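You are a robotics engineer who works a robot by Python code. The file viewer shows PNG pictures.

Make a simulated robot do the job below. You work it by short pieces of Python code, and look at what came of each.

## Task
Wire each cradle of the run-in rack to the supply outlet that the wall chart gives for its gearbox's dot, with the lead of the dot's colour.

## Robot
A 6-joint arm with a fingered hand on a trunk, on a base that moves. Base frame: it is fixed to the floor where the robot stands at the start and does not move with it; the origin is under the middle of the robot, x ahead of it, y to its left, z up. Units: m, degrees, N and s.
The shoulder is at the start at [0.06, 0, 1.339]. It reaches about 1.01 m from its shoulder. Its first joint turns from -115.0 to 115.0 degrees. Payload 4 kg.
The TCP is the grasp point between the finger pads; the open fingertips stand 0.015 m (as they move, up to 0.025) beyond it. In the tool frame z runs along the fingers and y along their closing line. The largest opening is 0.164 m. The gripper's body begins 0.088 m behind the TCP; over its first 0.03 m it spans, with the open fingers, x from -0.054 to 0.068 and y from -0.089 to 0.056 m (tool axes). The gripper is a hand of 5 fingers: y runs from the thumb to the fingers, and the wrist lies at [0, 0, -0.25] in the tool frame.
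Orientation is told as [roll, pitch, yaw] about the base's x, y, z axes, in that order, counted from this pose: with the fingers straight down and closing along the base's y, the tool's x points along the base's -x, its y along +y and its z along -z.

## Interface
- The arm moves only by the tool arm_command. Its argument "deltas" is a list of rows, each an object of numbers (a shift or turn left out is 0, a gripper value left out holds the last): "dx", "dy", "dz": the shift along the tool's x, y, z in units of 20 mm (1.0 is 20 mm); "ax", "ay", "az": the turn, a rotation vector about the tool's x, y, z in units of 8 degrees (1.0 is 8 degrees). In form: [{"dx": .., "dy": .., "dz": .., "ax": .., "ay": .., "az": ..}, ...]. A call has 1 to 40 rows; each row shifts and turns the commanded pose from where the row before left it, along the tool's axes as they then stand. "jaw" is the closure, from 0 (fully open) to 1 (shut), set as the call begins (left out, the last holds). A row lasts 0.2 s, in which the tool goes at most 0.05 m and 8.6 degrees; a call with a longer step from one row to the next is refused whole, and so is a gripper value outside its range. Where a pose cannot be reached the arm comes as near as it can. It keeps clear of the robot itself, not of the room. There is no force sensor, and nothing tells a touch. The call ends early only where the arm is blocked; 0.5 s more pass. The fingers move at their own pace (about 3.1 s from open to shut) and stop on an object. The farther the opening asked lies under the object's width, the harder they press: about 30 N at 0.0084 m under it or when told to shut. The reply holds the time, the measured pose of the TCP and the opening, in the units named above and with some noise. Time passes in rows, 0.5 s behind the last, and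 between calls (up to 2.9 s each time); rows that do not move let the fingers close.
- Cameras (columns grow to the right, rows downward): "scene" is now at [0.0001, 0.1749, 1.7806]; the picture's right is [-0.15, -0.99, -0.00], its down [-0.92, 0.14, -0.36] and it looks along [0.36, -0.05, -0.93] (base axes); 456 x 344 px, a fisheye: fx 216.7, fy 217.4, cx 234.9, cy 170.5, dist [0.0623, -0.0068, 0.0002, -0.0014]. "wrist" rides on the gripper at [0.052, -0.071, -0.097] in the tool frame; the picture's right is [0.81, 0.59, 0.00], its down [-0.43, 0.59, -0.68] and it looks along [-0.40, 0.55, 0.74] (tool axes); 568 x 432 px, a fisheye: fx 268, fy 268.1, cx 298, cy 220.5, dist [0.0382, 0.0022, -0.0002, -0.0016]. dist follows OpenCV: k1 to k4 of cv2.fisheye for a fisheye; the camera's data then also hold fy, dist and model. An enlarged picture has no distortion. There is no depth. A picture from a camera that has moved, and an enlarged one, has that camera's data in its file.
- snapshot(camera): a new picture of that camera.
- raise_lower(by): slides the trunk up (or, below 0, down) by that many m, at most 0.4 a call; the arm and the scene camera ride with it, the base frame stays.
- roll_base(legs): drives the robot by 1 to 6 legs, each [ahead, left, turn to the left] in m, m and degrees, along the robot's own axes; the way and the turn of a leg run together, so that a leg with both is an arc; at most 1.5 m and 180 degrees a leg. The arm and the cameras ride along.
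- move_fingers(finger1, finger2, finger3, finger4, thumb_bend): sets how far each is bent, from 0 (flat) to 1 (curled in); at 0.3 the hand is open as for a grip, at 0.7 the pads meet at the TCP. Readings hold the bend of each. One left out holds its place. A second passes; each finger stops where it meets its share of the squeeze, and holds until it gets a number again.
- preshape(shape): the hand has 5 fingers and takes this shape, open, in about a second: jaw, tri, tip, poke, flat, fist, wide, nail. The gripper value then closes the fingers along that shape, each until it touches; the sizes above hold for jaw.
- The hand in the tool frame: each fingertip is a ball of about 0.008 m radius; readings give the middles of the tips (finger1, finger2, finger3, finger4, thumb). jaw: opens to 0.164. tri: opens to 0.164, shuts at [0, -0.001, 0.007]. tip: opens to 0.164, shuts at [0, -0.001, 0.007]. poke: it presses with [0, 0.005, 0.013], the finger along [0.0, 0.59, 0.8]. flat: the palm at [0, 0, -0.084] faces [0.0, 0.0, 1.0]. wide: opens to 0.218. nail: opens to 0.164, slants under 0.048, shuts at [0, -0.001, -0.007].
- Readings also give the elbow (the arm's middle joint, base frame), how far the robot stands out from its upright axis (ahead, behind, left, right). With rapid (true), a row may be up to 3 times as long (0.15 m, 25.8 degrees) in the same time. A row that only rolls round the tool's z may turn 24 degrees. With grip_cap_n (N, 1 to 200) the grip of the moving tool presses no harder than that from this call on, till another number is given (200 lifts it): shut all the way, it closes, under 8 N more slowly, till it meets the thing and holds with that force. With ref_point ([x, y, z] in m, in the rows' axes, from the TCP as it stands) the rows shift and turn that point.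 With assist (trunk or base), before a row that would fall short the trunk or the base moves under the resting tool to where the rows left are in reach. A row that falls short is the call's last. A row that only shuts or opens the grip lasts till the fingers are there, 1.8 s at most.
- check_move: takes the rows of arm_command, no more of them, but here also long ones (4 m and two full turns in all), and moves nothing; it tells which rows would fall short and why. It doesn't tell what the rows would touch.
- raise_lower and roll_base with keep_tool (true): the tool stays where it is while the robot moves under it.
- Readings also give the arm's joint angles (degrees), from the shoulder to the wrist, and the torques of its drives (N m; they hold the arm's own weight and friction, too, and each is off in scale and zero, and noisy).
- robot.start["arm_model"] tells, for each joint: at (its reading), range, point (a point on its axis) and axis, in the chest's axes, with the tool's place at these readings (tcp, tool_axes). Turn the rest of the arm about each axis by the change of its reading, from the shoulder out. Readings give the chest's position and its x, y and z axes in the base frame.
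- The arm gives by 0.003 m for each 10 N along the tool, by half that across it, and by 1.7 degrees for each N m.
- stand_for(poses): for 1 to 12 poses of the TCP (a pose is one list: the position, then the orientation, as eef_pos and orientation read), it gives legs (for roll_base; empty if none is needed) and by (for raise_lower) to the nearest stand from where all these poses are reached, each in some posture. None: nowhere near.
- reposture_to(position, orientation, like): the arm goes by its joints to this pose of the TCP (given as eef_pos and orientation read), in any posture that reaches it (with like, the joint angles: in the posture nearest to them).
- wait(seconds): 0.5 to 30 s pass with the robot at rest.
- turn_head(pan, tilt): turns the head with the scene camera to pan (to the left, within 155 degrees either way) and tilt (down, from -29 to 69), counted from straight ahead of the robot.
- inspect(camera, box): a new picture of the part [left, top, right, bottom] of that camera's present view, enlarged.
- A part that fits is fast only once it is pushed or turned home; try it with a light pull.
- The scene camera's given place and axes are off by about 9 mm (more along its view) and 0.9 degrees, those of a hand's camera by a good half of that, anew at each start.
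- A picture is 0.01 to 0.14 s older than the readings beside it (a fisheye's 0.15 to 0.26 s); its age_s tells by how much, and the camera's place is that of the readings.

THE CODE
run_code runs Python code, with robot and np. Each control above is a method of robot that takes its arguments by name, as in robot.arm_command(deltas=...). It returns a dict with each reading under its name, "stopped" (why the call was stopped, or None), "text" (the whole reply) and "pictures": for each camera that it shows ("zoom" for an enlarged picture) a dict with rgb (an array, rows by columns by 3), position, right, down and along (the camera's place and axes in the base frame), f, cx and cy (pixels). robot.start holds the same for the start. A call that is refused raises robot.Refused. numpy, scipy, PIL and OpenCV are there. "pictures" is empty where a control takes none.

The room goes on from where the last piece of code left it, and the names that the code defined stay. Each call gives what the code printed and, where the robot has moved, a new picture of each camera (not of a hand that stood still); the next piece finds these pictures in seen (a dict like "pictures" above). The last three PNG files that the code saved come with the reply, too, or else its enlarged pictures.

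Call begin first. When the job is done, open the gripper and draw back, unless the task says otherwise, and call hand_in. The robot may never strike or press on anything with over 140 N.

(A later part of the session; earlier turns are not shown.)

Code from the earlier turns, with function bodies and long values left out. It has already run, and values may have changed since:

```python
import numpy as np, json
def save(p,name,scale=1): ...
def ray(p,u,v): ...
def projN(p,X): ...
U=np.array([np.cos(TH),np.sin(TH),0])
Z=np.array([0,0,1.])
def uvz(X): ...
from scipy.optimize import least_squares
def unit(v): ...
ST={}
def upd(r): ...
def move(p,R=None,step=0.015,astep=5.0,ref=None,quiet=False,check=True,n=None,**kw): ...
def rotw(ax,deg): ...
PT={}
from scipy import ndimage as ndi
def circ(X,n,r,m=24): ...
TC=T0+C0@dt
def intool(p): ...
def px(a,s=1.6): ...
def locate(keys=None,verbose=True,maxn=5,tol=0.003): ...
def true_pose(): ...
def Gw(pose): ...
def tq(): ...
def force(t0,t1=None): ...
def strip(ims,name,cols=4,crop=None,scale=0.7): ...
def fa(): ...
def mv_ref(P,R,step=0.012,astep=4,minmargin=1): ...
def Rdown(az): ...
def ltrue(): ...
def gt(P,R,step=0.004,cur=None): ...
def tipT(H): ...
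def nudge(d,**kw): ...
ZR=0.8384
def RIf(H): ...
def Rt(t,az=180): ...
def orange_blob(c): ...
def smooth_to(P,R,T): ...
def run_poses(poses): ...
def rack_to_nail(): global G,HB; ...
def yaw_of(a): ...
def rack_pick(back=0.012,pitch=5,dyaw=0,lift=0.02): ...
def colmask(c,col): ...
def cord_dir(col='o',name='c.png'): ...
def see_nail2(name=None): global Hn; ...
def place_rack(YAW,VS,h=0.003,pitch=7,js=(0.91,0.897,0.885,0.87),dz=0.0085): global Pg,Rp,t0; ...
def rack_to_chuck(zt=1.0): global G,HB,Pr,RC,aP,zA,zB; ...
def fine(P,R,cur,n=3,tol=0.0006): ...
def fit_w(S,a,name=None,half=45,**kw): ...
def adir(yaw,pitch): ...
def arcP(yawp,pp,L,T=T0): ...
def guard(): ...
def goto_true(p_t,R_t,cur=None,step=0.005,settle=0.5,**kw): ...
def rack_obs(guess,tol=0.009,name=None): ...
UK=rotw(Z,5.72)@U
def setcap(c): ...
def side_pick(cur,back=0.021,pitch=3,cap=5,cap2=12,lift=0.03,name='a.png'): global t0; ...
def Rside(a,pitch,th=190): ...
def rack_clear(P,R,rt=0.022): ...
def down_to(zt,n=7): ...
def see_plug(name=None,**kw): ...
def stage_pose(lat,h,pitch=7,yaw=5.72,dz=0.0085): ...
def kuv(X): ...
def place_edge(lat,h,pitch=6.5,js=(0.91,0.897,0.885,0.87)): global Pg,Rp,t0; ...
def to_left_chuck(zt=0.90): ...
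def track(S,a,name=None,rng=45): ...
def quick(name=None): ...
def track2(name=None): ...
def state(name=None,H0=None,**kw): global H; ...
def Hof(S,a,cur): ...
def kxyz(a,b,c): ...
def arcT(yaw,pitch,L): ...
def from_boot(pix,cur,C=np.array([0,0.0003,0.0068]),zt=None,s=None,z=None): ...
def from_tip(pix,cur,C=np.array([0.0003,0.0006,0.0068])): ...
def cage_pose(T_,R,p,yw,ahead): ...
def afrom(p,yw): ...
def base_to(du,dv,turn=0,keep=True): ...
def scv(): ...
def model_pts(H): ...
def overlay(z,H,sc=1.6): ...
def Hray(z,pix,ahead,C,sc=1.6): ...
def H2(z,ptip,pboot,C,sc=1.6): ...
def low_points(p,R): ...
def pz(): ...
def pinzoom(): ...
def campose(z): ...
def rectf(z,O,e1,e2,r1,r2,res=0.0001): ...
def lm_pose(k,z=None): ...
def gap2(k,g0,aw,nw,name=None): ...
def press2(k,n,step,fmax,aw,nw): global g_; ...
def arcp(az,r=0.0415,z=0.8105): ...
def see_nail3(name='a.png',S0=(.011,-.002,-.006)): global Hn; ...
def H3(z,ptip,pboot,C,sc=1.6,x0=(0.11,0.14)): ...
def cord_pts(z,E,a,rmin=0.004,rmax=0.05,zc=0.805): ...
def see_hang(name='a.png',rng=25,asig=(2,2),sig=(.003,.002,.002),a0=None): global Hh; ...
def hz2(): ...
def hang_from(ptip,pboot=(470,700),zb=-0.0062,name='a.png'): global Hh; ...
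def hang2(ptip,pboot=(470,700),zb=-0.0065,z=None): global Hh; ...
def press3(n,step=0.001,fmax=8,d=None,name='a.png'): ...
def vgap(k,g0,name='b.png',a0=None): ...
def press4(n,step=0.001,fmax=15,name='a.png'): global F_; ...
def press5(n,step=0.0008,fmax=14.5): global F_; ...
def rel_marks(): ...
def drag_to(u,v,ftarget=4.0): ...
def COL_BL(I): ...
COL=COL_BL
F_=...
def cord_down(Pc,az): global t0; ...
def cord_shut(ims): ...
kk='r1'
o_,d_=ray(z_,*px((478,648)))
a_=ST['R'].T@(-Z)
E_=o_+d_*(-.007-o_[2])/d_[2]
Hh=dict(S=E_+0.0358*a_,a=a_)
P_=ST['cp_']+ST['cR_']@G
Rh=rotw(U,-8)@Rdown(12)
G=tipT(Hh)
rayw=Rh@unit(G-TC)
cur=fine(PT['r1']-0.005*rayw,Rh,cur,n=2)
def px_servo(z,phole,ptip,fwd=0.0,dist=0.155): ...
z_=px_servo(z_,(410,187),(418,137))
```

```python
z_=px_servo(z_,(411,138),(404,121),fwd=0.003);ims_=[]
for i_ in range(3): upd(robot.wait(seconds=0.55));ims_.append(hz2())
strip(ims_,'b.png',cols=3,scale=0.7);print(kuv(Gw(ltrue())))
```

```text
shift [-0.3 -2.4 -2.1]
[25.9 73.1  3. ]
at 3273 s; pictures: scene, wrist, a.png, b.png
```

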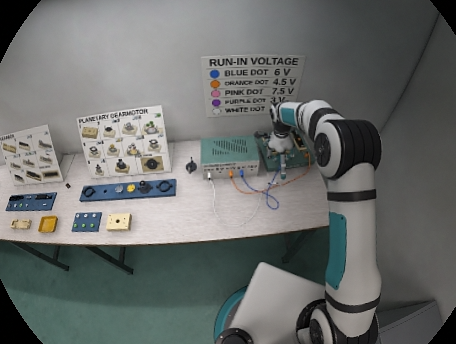

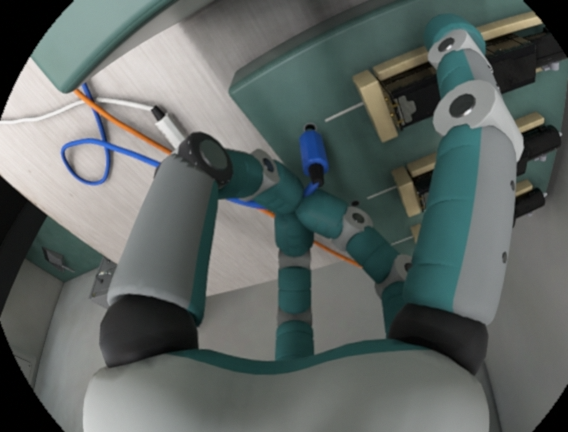

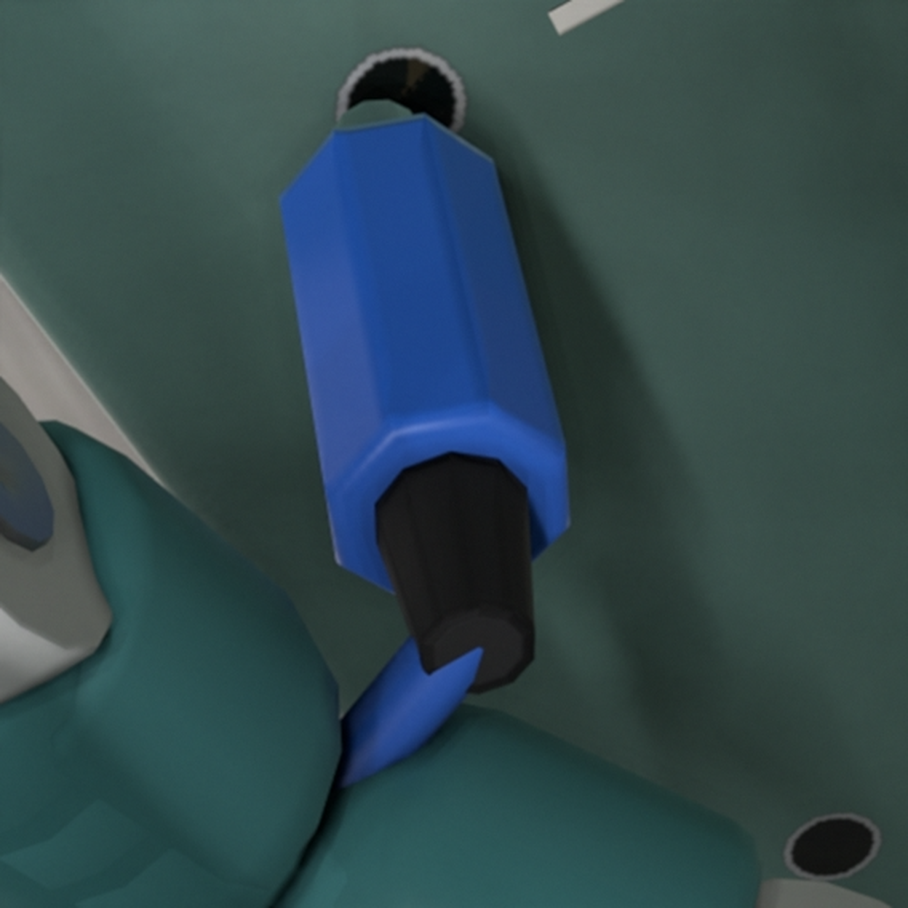

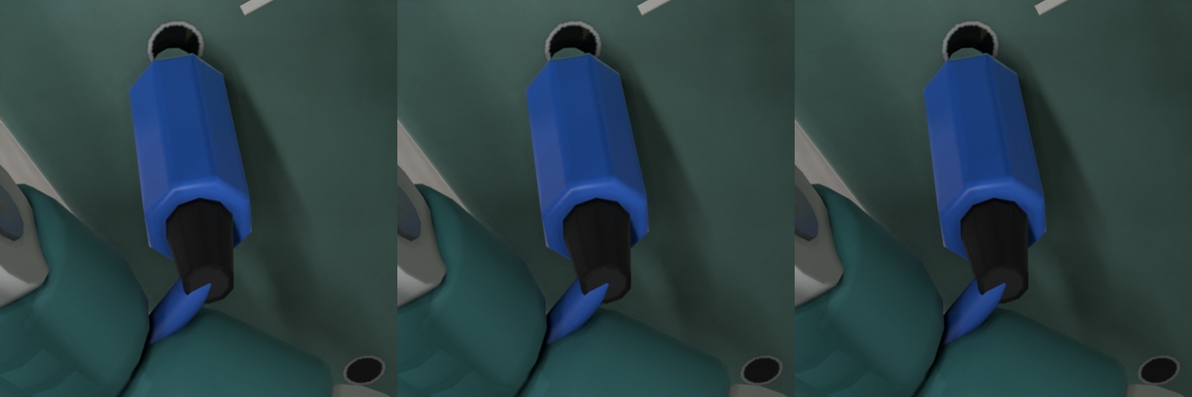

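```python
z_=px_servo(z_,(402,105),(393,128),fwd=0.0015);ims_=[]
for i_ in range(3): upd(robot.wait(seconds=0.55));ims_.append(hz2())
strip(ims_,'b.png',cols=3,scale=0.7);print(kuv(Gw(ltrue())))
```

```text
shift [ 0.8  0.  -1.9]
[27.7 74.4  1.3]
at 3279 s; pictures: scene, wrist, a.png, b.png
```

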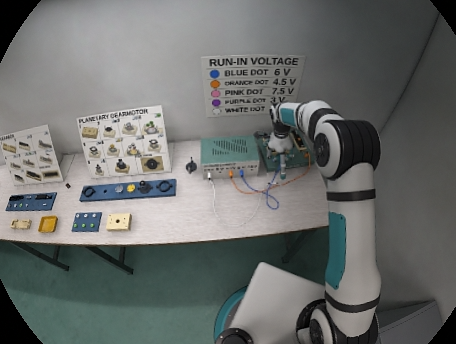

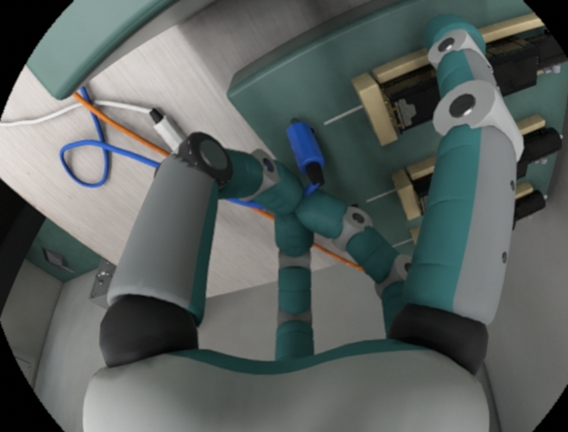

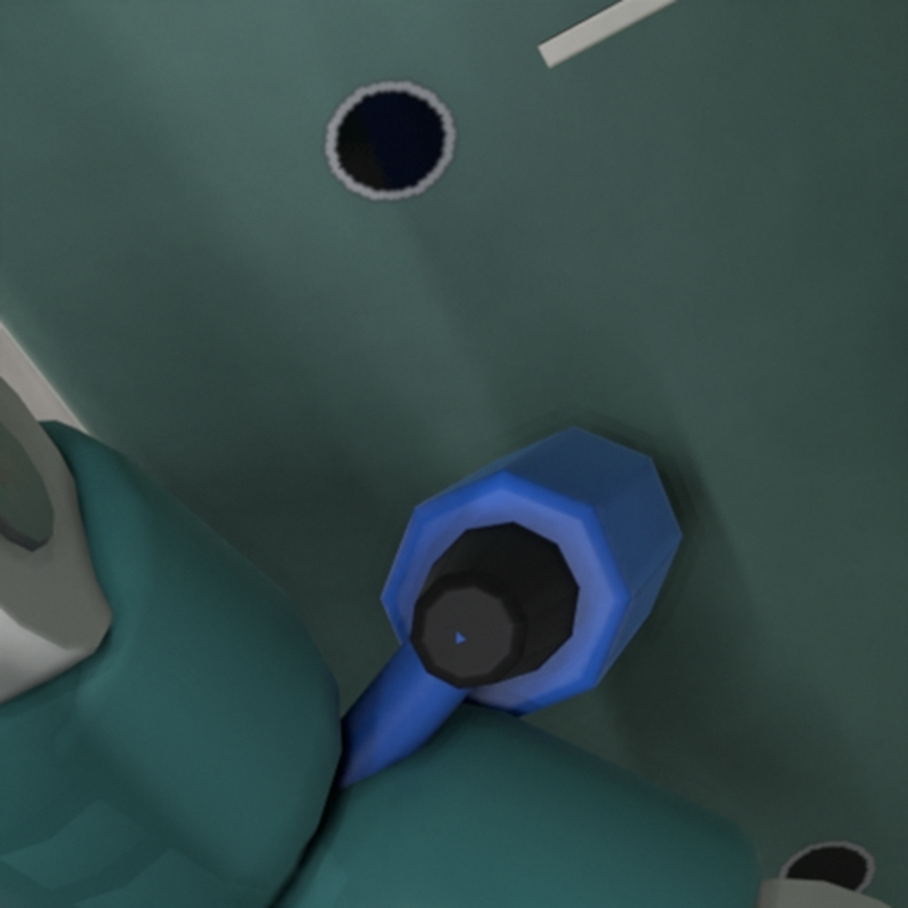

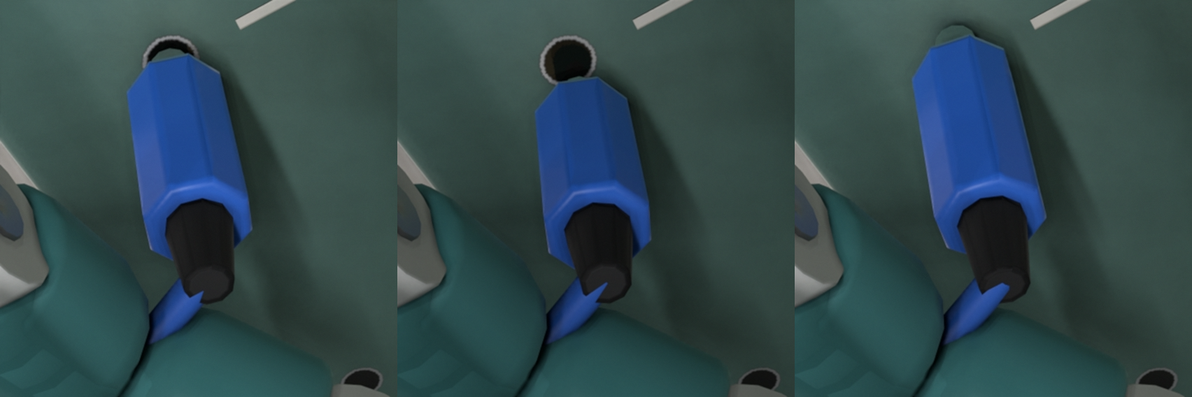

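```python
move(ST['cp_']-0.0025*rayw,step=0.001,quiet=True);ims_=[]
for i_ in range(12): upd(robot.wait(seconds=0.6));ims_.append(hz2())
strip(ims_,'b.png',cols=4,scale=0.55);print(kuv(Gw(ltrue())),fa())
```

```text
[28.3 75.   3.1] [[94, -31, 2], [5, 5, -5], [-5, 6, -5], [-94, -30, 3], [0, -9, -7]]
at 3292 s; pictures: scene, wrist, b.png
```

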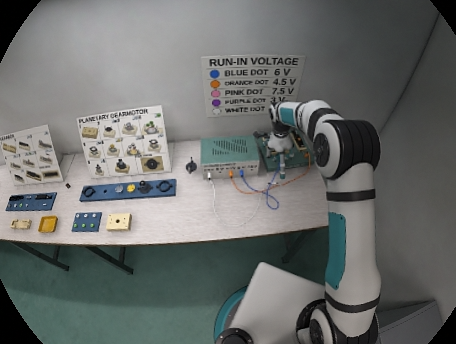

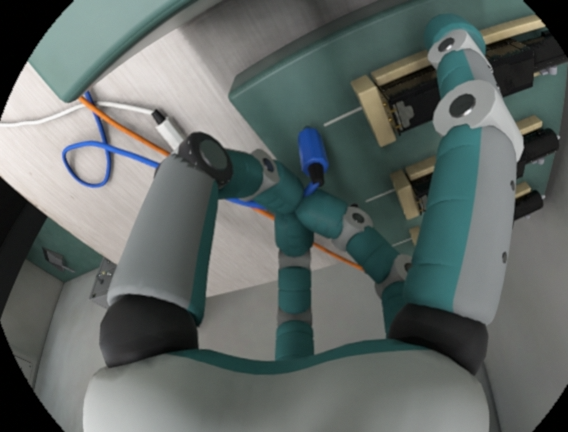

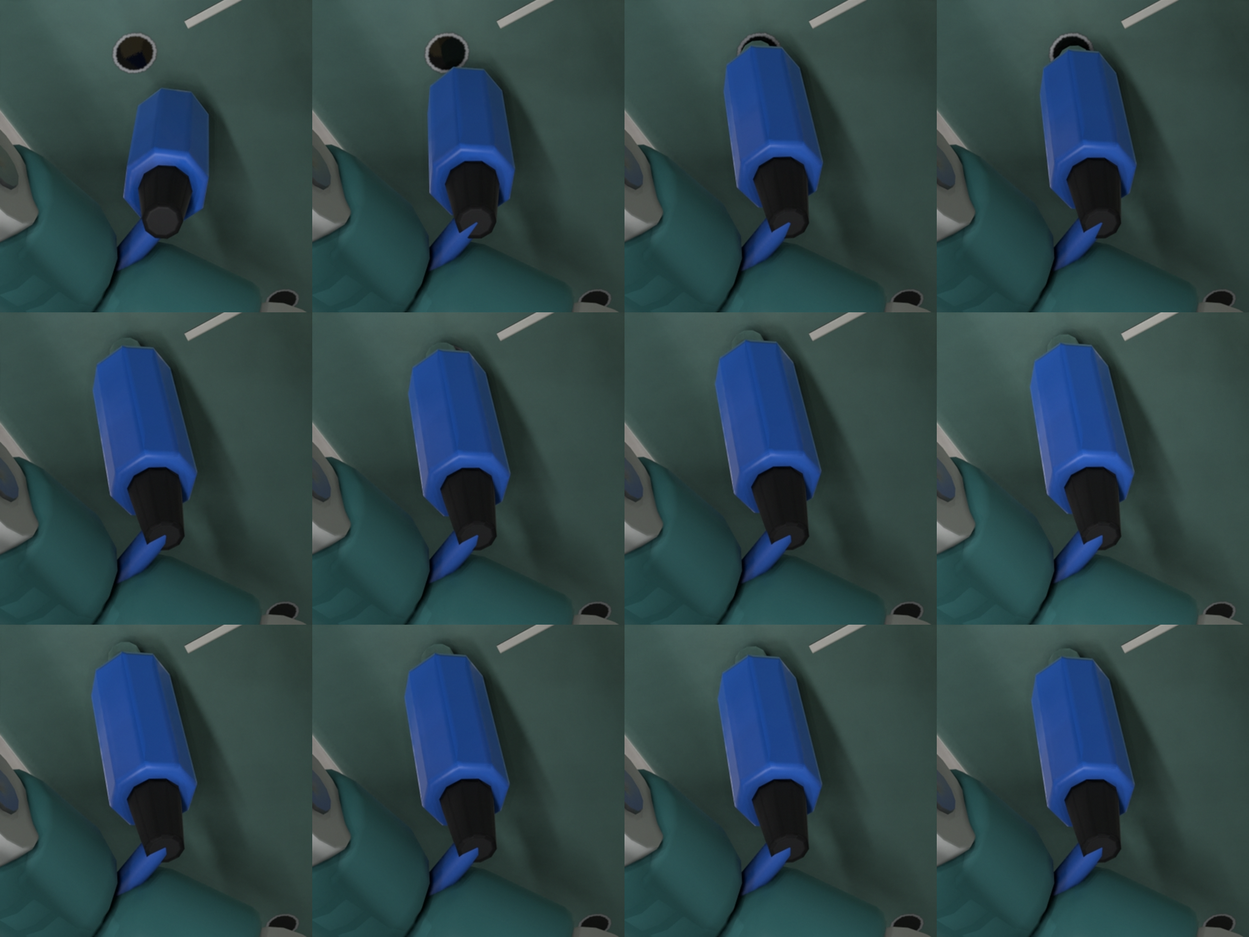

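```python
def auto_tip(z,pboot,zb,mask=None):
    I=np.asarray(z['rgb']).astype(float);m=ndi.binary_opening((COL if mask is None else mask)(I),iterations=3);m[int(pboot[1]/1.6)-40:]=False
    lab,n=ndi.label(m);m=lab==1+np.argmax(ndi.sum(m,lab,range(1,n+1)));yy,xx=np.nonzero(m);top=yy.min()
    rows=range(top+60,top+90);xc=np.mean([(xx[yy==r].min()+xx[yy==r].max())/2 for r in rows]);yc=np.mean(rows)
    cs=np.arange(int(xc)-28,int(xc)+13);yt=np.mean([yy[xx==c].min() for c in cs])
    o,d=ray(z,*px(pboot));E=o+d*(zb-o[2])/d[2]
    def f(x):
        a=unit([x[0],x[1],1]);S=E+0.0358*a;P=projN(z,circ(S,a,0.00595));c0,c1=projN(z,np.array([S,S-0.0259*a]))
        return [P[:,1].min()+3-yt,c0[0]+(c1[0]-c0[0])*(yc-c0[1])/(c1[1]-c0[1])-xc]
    x=least_squares(f,[0,-0.1],diff_step=1e-3,x_scale=.01).x;a=unit([x[0],x[1],1]);H=dict(S=E+0.0358*a,a=a)
    return H,(projN(z,tipT(H)[None])[0]+.5)*1.6
def auto_hole(z,off=(-153,84)):
    I=np.asarray(z['rgb']).astype(float);g=I.mean(2);w=(g>np.median(g)*1.45)&(np.abs(I[...,0]-I[...,2])<25)&(I[...,0]>0.9*I[...,1]);w[:,:300]=False;w[200:]=False
    lab,n=ndi.label(ndi.binary_opening(w,iterations=2));w=lab==1+np.argmax(ndi.sum(w,lab,range(1,n+1)));wy,wx=np.nonzero(w);s=wx*0.9-wy*0.44;e=s<s.min()+3
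    return (np.array([wx[e].mean(),wy[e].mean()])+.5)*1.6+off
HB2=[270,120,360,210];PB=(478,650);ZB=-0.0055
def aim(fwd=0.0,gain=0.8,wait=1.5):
    global Hh,z_
    z_=intool(hz2());Hh,pt=auto_tip(z_,PB,ZB);ph=auto_hole(z_);print('tip',pt.round(0),'hole',ph.round(0),'lean',np.degrees(uvz(ST['R']@Hh['a'])[:2]).round(1),end=' ')
    o,dh=ray(z_,*px(ph));o,dt=ray(z_,*px(pt));d=ST['R']@(gain*0.155*(dh-dt)+fwd*dt);print('shift',(uvz(d)*1000).round(1))
    move(ST['cp_']+d,step=0.0007,quiet=True);upd(robot.wait(seconds=wait));return np.linalg.norm(ph-pt)
for i_ in range(3): aim()
z_=intool(hz2());Hh,pt_=auto_tip(z_,PB,ZB);print(pt_,auto_hole(z_));overlay(z_,Hh).save('a.png');G=tipT(Hh);print(kuv(Gw(ltrue())))
```

```text
tip [396. 136.] hole [391. 156.] lean [ 0.2 -0.6] shift [-0.6 -0.6  0.4]
tip [396. 134.] hole [382. 143.] lean [ 0.2 -0.5] shift [-0.7 -0.   0.1]
tip [393. 136.] hole [391. 125.] lean [-0.  -0.5] shift [ 0.   0.4 -0.2]
[392.9935 133.8188] [404.3156 130.3111]
[27.9 77.4  4.3]
at 3301 s; pictures: scene, wrist, a.png
```

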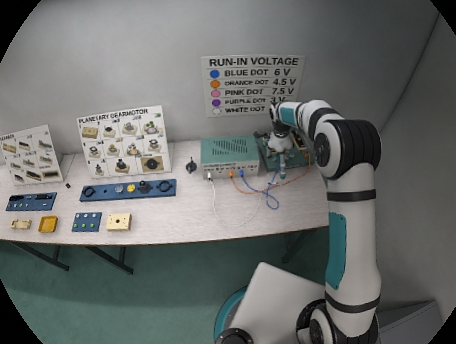

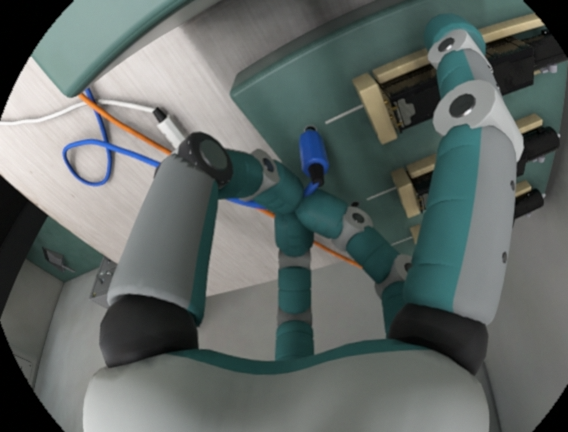

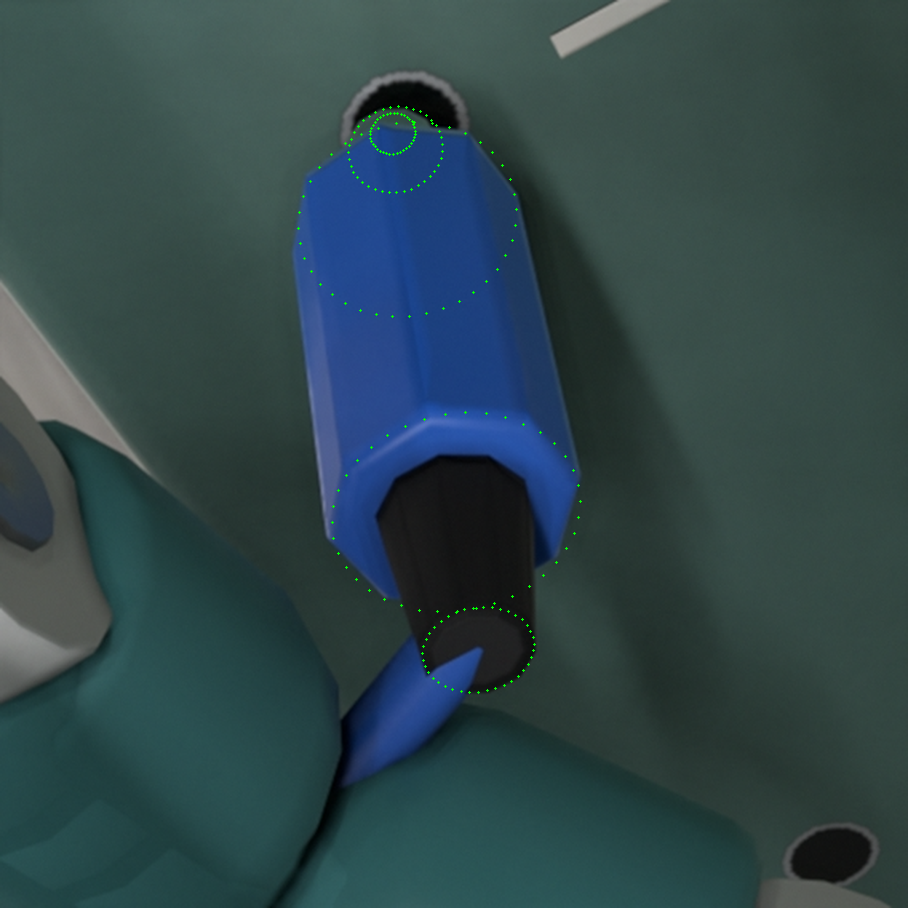

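```python
ims_=[];t0=tq()
for i_ in range(3):
    aim(fwd=0.0013,gain=0.6,wait=0.7);ims_.append(hz2());print('   ',kuv(Gw(ltrue())),force(t0).round(1))
for i_ in range(3):
    nudge(-0.001*Z);ims_.append(hz2());print('   ',kuv(Gw(ltrue())),force(t0).round(1))
strip(ims_,'a.png',cols=3,scale=0.8)
```

```text
tip [393. 134.] hole [404. 130.] lean [ 0.  -0.4] shift [ 0.3 -0.7 -1.1]
    [27.8 76.1  2.6] [ 0.2  0.  -0.4]
tip [396. 134.] hole [401. 136.] lean [ 0.2 -0.4] shift [-0.  -0.8 -1.1]
    [27.4 75.3  1.5] [ 0.   0.  -0.4]
tip [389. 140.] hole [404. 132.] lean [-0.4 -0.7] shift [ 0.4 -0.6 -1.2]
    [28.7 74.6  1.1] [ 0.1  0.1 -0.4]
    [28.4 74.5 -0.3] [-0.2  0.1  0.2]
    [28.6 74.  -1.3] [-0.1  0.1  0.4]
    [27.5 73.9 -2.2] [-0.2  0.   0.5]
at 3306 s; pictures: scene, wrist, a.png
```

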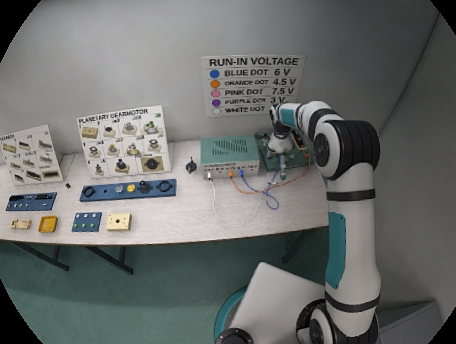

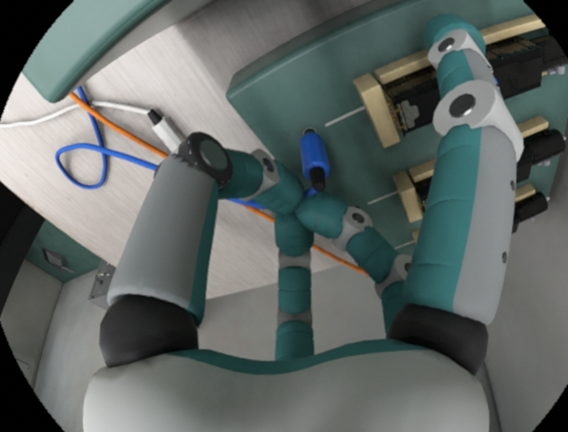

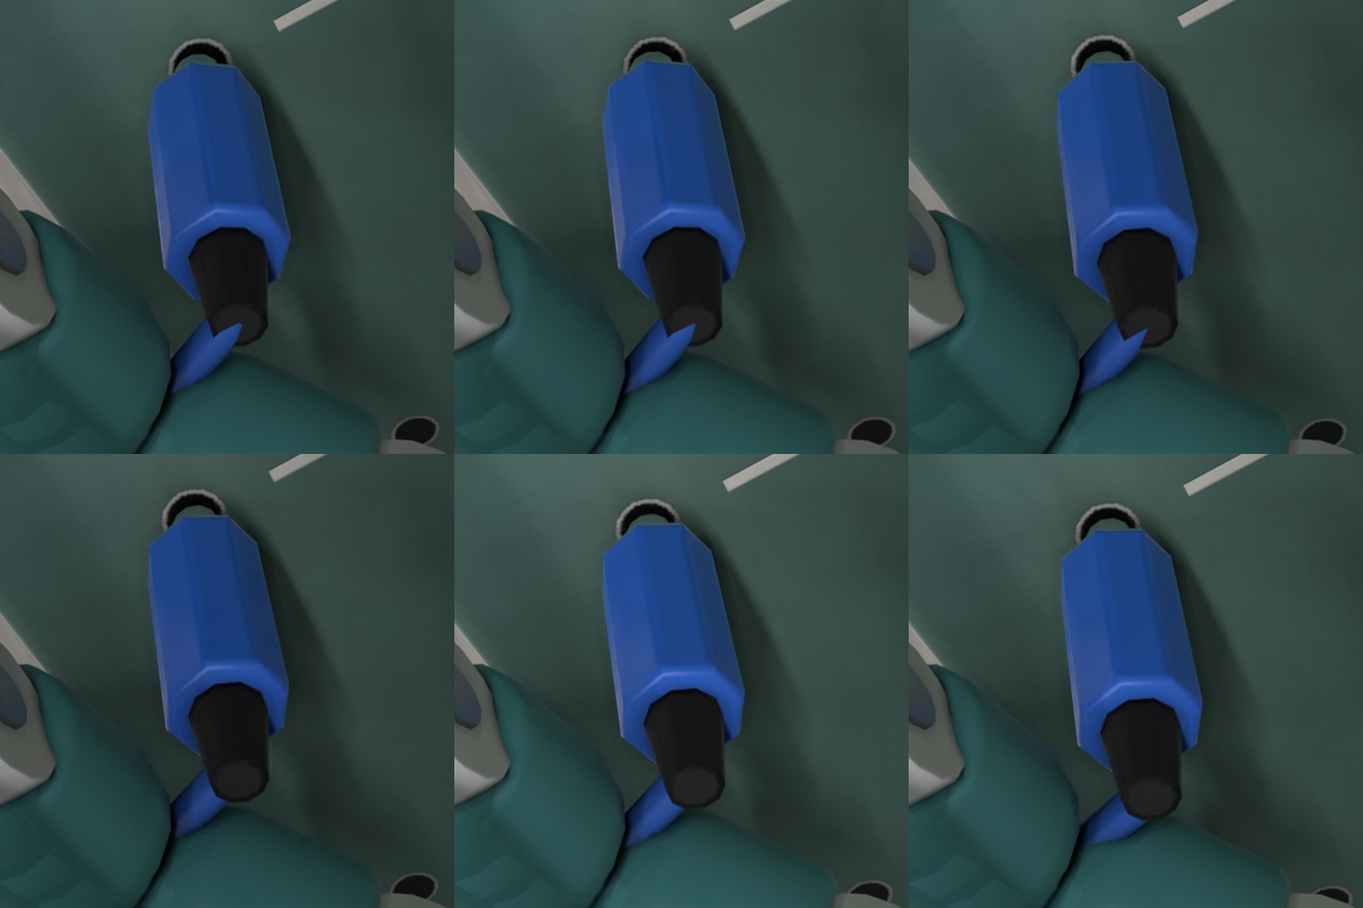

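```python
def press6(n,step=0.001,fmax=15,name='a.png',lim=0.0008,gain=0.6):
    global F_
    ims=[]
    for i in range(n):
        lean=-F_['a'].copy();lean[2]=0;side=-np.clip(lean*0.04*gain,-lim,lim)
        nudge(-step*Z+side);F=force(t0);print('F',F.round(1),end=' ');F_=vgap(kk,np.clip((F_['S']-PT[kk])@Z-0.0003,0,0.009),'b.png',F_['a']);ims.append(hz2())
        if F[2]>fmax or (F_['S']-PT[kk])@Z<0.0002: break
    strip(ims,name,cols=3,scale=0.8);print(fa())
HB2=[268,125,358,215];F_=vgap('r1',0.0085);press6(6)
```

```text
gap 8.85 [ 0.1 -0.1  8.8] top leans [-0.9 -2.7] 45.3 70
F [0.2 0.3 0.2] gap 7.75 [0.5 0.3 7.8] top leans [-0.3 -1.8] 33.5 91
F [-0.2  0.1  0.9] gap 9.27 [0.6 0.1 9.3] top leans [0.7 0.6] 47.3 71
F [ 0.4 -0.2  0.3] gap 10.16 [ 1.1 -0.7 10.2] top leans [-0.6  1.3] 45.0 68
F [-0.3  0.1  0.8] gap 8.96 [ 0.6 -0.2  9. ] top leans [ 0.3 -0. ] 48.9 72
F [-0.3  0.3  1.1] gap 6.33 [-0.4  0.   6.3] top leans [ 0.3 -2.3] 38.9 72
F [-0.1  0.2  1. ] gap 7.16 [-0.1 -0.1  7.2] top leans [-0.9 -0.6] 40.0 67
[[94, -31, 2], [5, 5, -5], [-5, 6, -6], [-94, -30, 3], [0, -8, -6]]
at 3310 s; pictures: scene, wrist, b.png, a.png
```

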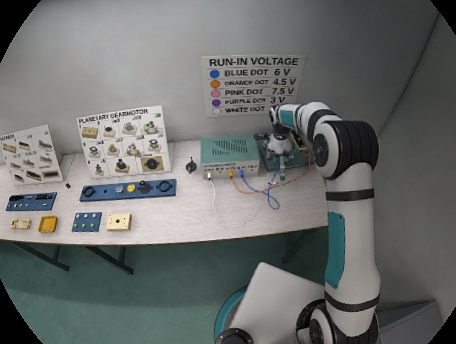

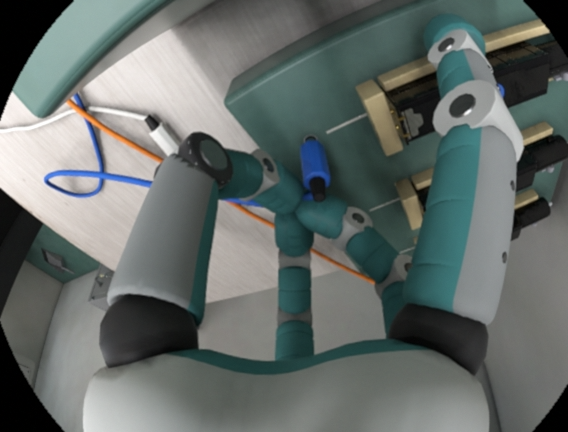

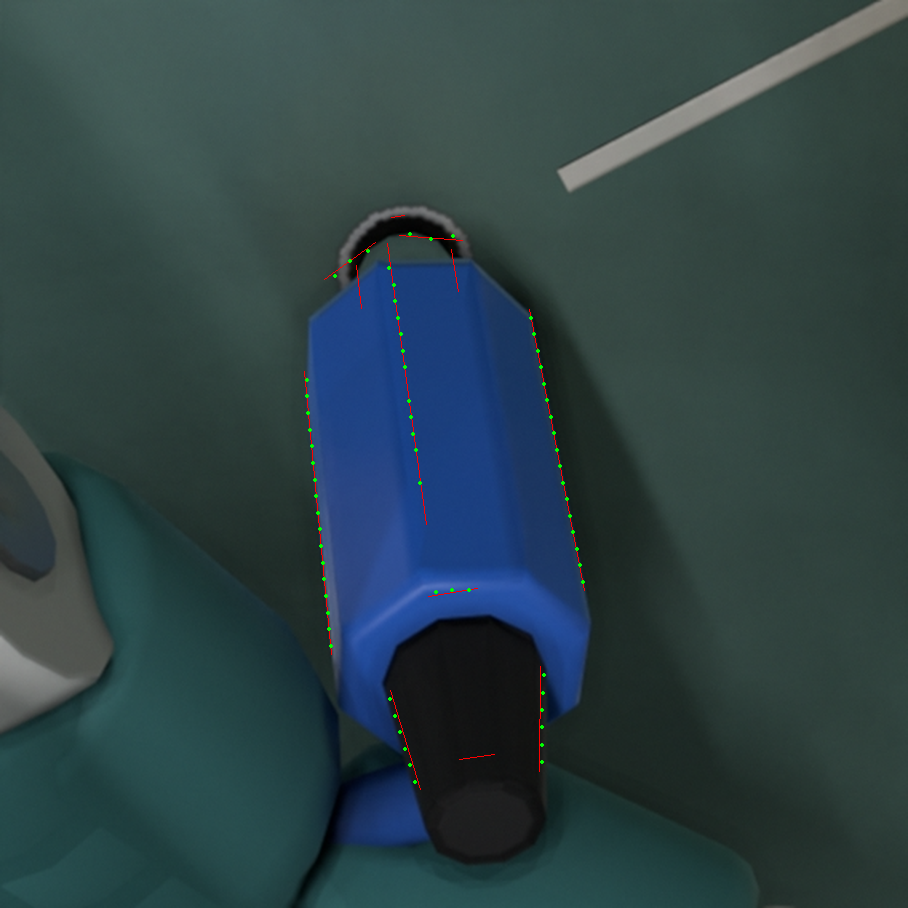

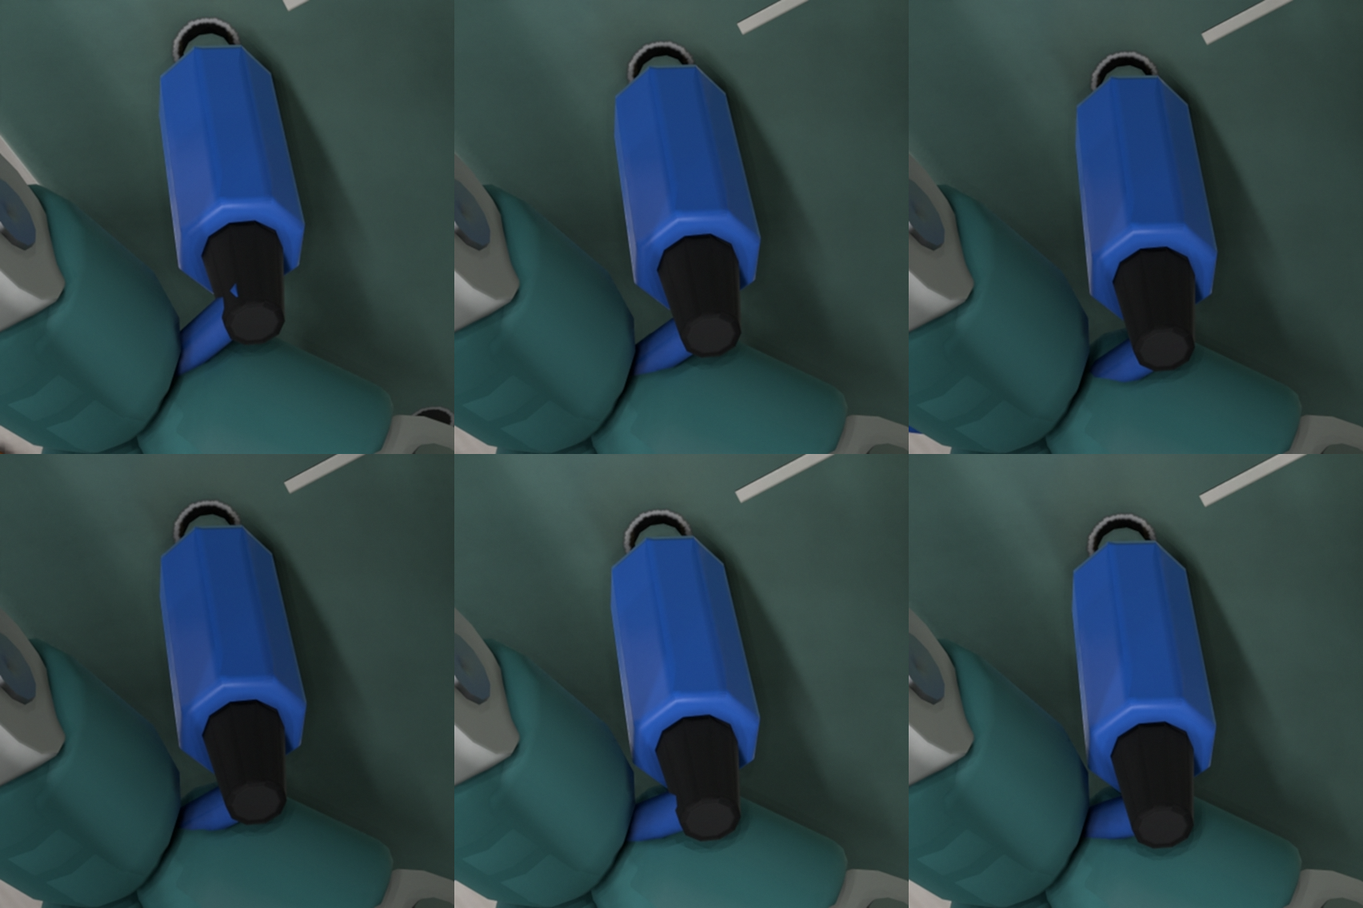

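```python
def boot_px(z,guess):
    """centre of the boot's top face, from the lower rim of the dark boot"""
    I=np.asarray(z['rgb']).astype(float);m=ndi.binary_opening((I.max(2)<62)&(I.max(2)-I.min(2)<9),iterations=3);lab,n=ndi.label(m);g=(np.array(guess)/1.6).astype(int)
    l=lab[g[1]-12:g[1]+12,g[0]-12:g[0]+12];m=lab==np.bincount(l[l>0]).argmax();yy,xx=np.nonzero(m);b=yy.max()
    xc=np.mean([(xx[yy==r].min()+xx[yy==r].max())/2 for r in range(b-28,b-16)]);return (np.array([xc,b-27.5])+.5)*1.6
def stand(z,pb,ph,ins=0.001):
    """plug standing in the socket: pose in the tool frame from socket and boot pixels"""
    p,R=true_pose();o,d=ray(z,*px(ph));dw=R@d;t=(ZR-(p+R@o)[2])/dw[2];Hp=o+t*d;o,d1=ray(z,*px(pb));L=0.0451-ins
    b=d1@(Hp-o);E=o+(b-np.sqrt(b*b-(Hp-o)@(Hp-o)+L*L))*d1;a=unit(Hp-E);H=dict(S=E+0.0358*a,a=a);rear=E+0.0099*a
    ds=[]
    for f_ in np.array(ST['r']['fingertips'])[[1,4]]:
        w=f_-rear;ds.append((round(np.linalg.norm(w-(w@a)*a)*1000,1),round(-(w@a)*1000,1)))
    print('boot',(E*1000).round(1),'top leans',np.degrees(-uvz(R@a)[:2]).round(1),'f2/thumb (radius, above rear face)',ds);return H
HB2=[268,128,358,218];z_=intool(hz2());ph_=auto_hole(z_);pb_=boot_px(z_,(490,730));print(ph_,pb_);Hh=stand(z_,pb_,ph_);overlay(z_,Hh).save('a.png')
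```

```text
[436.8844 145.6711] [508.9333 715.2   ]
boot [ 15.2  -3.1 -12. ] top leans [-1.7 -0.5] f2/thumb (radius, above rear face) [(np.float64(13.7), np.float64(4.3)), (np.float64(16.0), np.float64(3.7))]
at 3310 s; pictures: a.png
```

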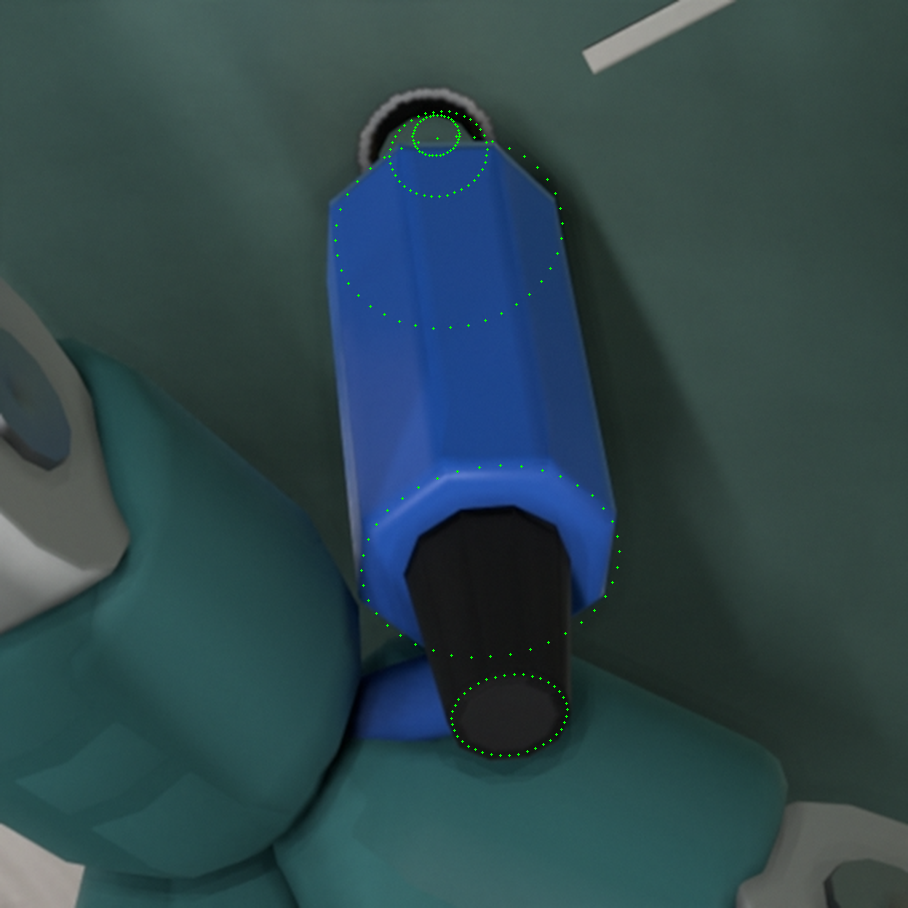

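```python
def depth_px(z,ph):
    I=np.asarray(z['rgb']).astype(float);m=ndi.binary_opening(COL(I),iterations=3);lab,n=ndi.label(m);m=lab==1+np.argmax(ndi.sum(m,lab,range(1,n+1)));yy,xx=np.nonzero(m)
    x=int(ph[0]/1.6);yt=(np.mean([yy[xx==c].min() for c in range(x-18,x+19)])+.5)*1.6
    p,R=true_pose();o,d=ray(z,*px(ph));t=(ZR-(p+R@o)[2])/(R@d)[2];Hp=o+t*d;up=R.T@Z;gs=np.arange(-.002,.012,.0002)
    ys=[(projN(z,circ(Hp+g*up,up,0.00595))[:,1].min()+2+.5)*1.6 for g in gs];return float(np.interp(yt,ys,gs))
def press7(n,step=0.001,fmax=15,lim=0.0007,gain=0.5,name='a.png'):
    global Hh,pb_,gp_
    ims=[]
    for i in range(n):
        lean=-(ST['R']@Hh['a']);lean[2]=0;side=-np.clip(lean*0.04*gain,-lim,lim)
        nudge(-step*Z+side);F=force(t0);z=intool(hz2());ph=auto_hole(z,OFF);pb_=boot_px(z,pb_);gp_=depth_px(z,ph)
        print('F',F.round(1),'gap %.1f'%(gp_*1000),end=' ');Hh=stand(z,pb_,ph,0.0093-np.clip(gp_,0,0.0088));ims.append(z)
        if F[2]>fmax: break
    strip(ims,name,cols=3,scale=0.8);overlay(z,Hh).save('b.png');print(fa(),kuv(ST['p']+ST['R']@np.array(ST['r']['fingertips'])[0]))
OFF=(-160,86);HB2=[268,131,358,221];pb_=pb_-[0,30];press7(6,fmax=8)
```

```text
F [-0.1  0.2  1.1] gap 8.7 boot [ 15.2  -3.8 -14. ] top leans [-1.   0.8] f2/thumb (radius, above rear face) [(np.float64(14.3), np.float64(2.1)), (np.float64(15.8), np.float64(1.6))]
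F [-0.   0.1  1.3] gap 8.7 boot [ 14.8  -3.5 -14.6] top leans [-1.   0.8] f2/thumb (radius, above rear face) [(np.float64(13.8), np.float64(1.4)), (np.float64(15.5), np.float64(0.9))]
F [-0.1  0.   1.7] gap 9.1 boot [ 14.3  -2.9 -15.1] top leans [-0.9 -0.7] f2/thumb (radius, above rear face) [(np.float64(13.3), np.float64(1.1)), (np.float64(15.1), np.float64(0.2))]
F [-0.1 -0.1  2.4] gap 8.5 boot [ 14.2  -3.6 -17.1] top leans [-1.   0.3] f2/thumb (radius, above rear face) [(np.float64(15.4), np.float64(-1.9)), (np.float64(15.2), np.float64(-1.6))]
F [-0.2 -0.2  2.5] gap 8.2 boot [ 13.7  -3.5 -17.2] top leans [-1.2  0.6] f2/thumb (radius, above rear face) [(np.float64(15.0), np.float64(-2.0)), (np.float64(14.1), np.float64(-1.3))]
F [-0.1 -0.5  2.9] gap 8.3 boot [ 13.7  -3.6 -17.9] top leans [-0.8  0.1] f2/thumb (radius, above rear face) [(np.float64(15.2), np.float64(-2.7)), (np.float64(14.0), np.float64(-2.1))]
[[94, -30, 3], [4, 6, -4], [-5, 6, -6], [-94, -30, 4], [0, -8, -6]] [107.9 105.7  18.1]
at 3313 s; pictures: scene, wrist, a.png, b.png
```

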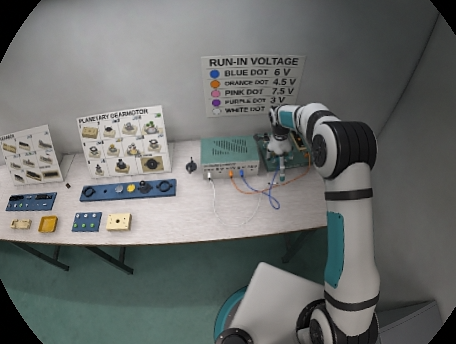

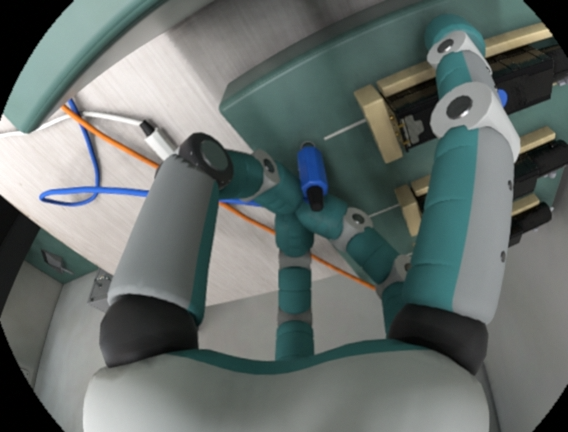

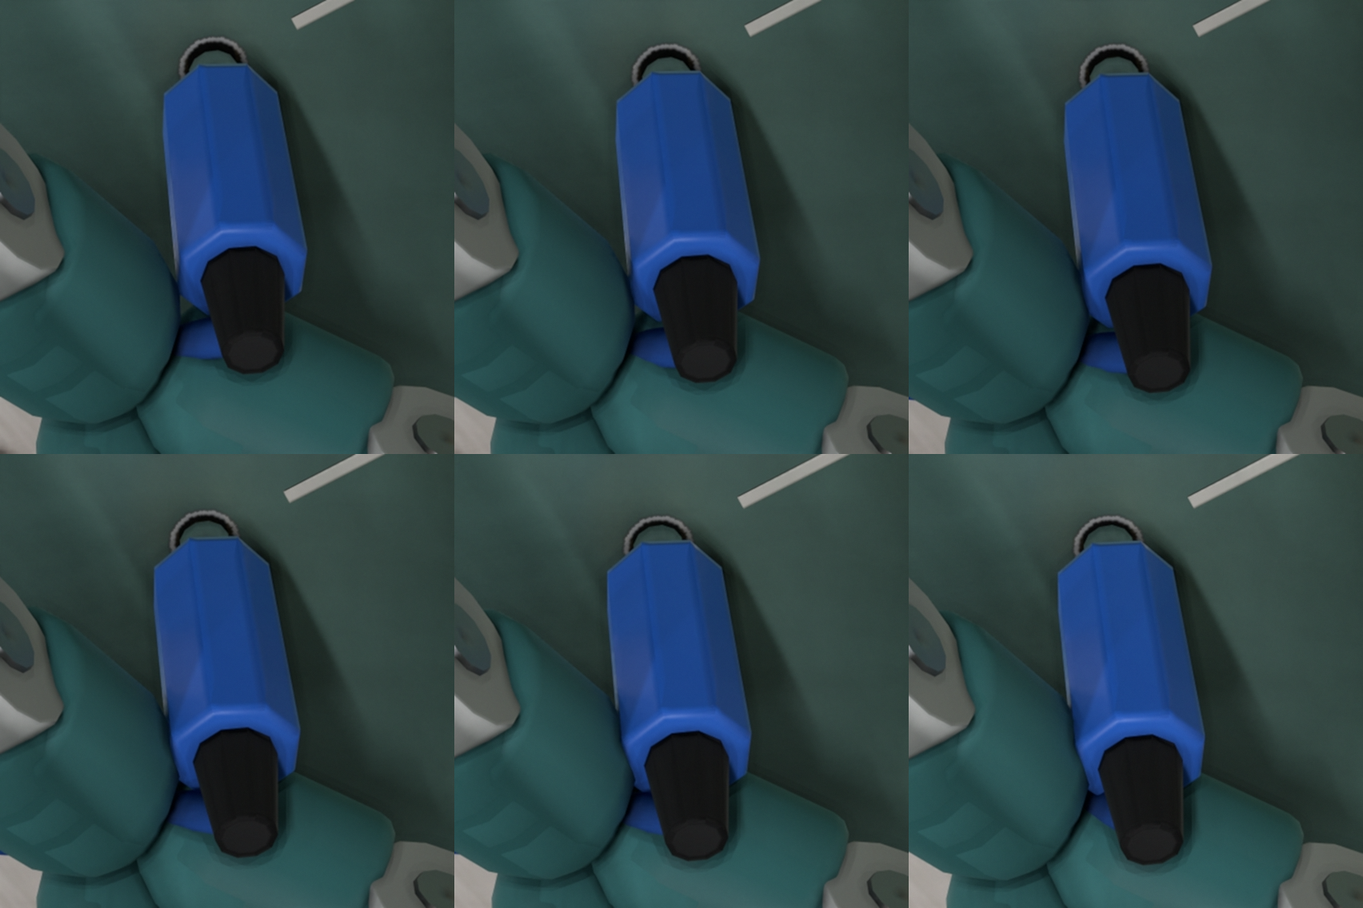

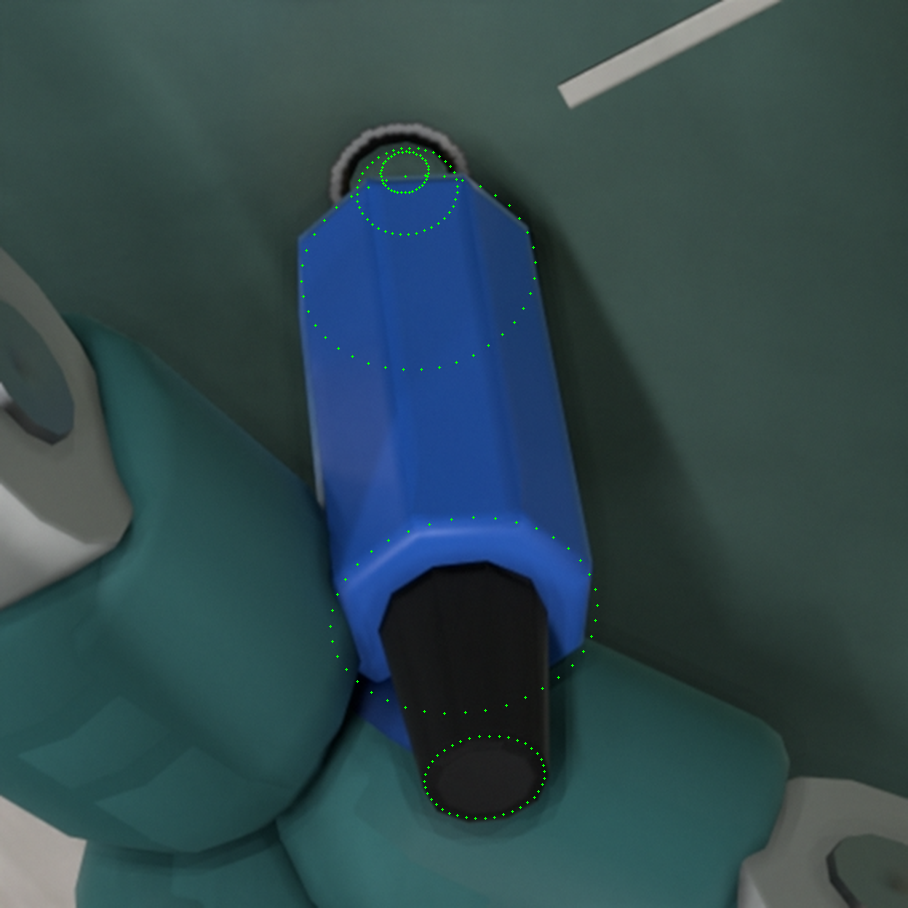

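```python
HB2=[268,134,358,224];pb_=pb_-[0,30];press7(6,fmax=10)
```

```text
F [-0.  -0.7  3. ] gap 7.7 boot [ 12.6  -2.6 -18. ] top leans [-1.8 -0.3] f2/thumb (radius, above rear face) [(np.float64(13.9), np.float64(-2.7)), (np.float64(13.3), np.float64(-2.1))]
F [-0.6 -0.5  3.8] gap 7.4 boot [ 13.4  -3.8 -19.5] top leans [-0.7  0.5] f2/thumb (radius, above rear face) [(np.float64(13.9), np.float64(-1.9)), (np.float64(13.6), np.float64(-3.7))]
F [-0.8 -0.8  4.8] gap 7.2 boot [ 13.3  -3.9 -20.1] top leans [-0.7  0.9] f2/thumb (radius, above rear face) [(np.float64(13.9), np.float64(-2.6)), (np.float64(13.5), np.float64(-4.3))]
F [-0.9 -0.8  5.2] gap 7.5 boot [ 13.3  -3.8 -20.9] top leans [-0.5  0.3] f2/thumb (radius, above rear face) [(np.float64(14.1), np.float64(-3.3)), (np.float64(13.4), np.float64(-5.1))]
F [-0.9 -0.7  5. ] gap 7.5 boot [ 12.6  -2.7 -20. ] top leans [-0.5 -1.1] f2/thumb (radius, above rear face) [(np.float64(12.9), np.float64(-2.3)), (np.float64(13.0), np.float64(-4.4))]
F [-0.8 -1.1  5.6] gap 6.8 boot [ 12.2  -2.1 -19.7] top leans [-0.4 -1.1] f2/thumb (radius, above rear face) [(np.float64(12.2), np.float64(-2.1)), (np.float64(12.8), np.float64(-4.3))]
[[94, -30, 4], [5, 6, -6], [-5, 6, -6], [-94, -30, 4], [0, -8, -6]] [106.  106.   13.3]
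at 3316 s; pictures: scene, wrist, a.png, b.png
```

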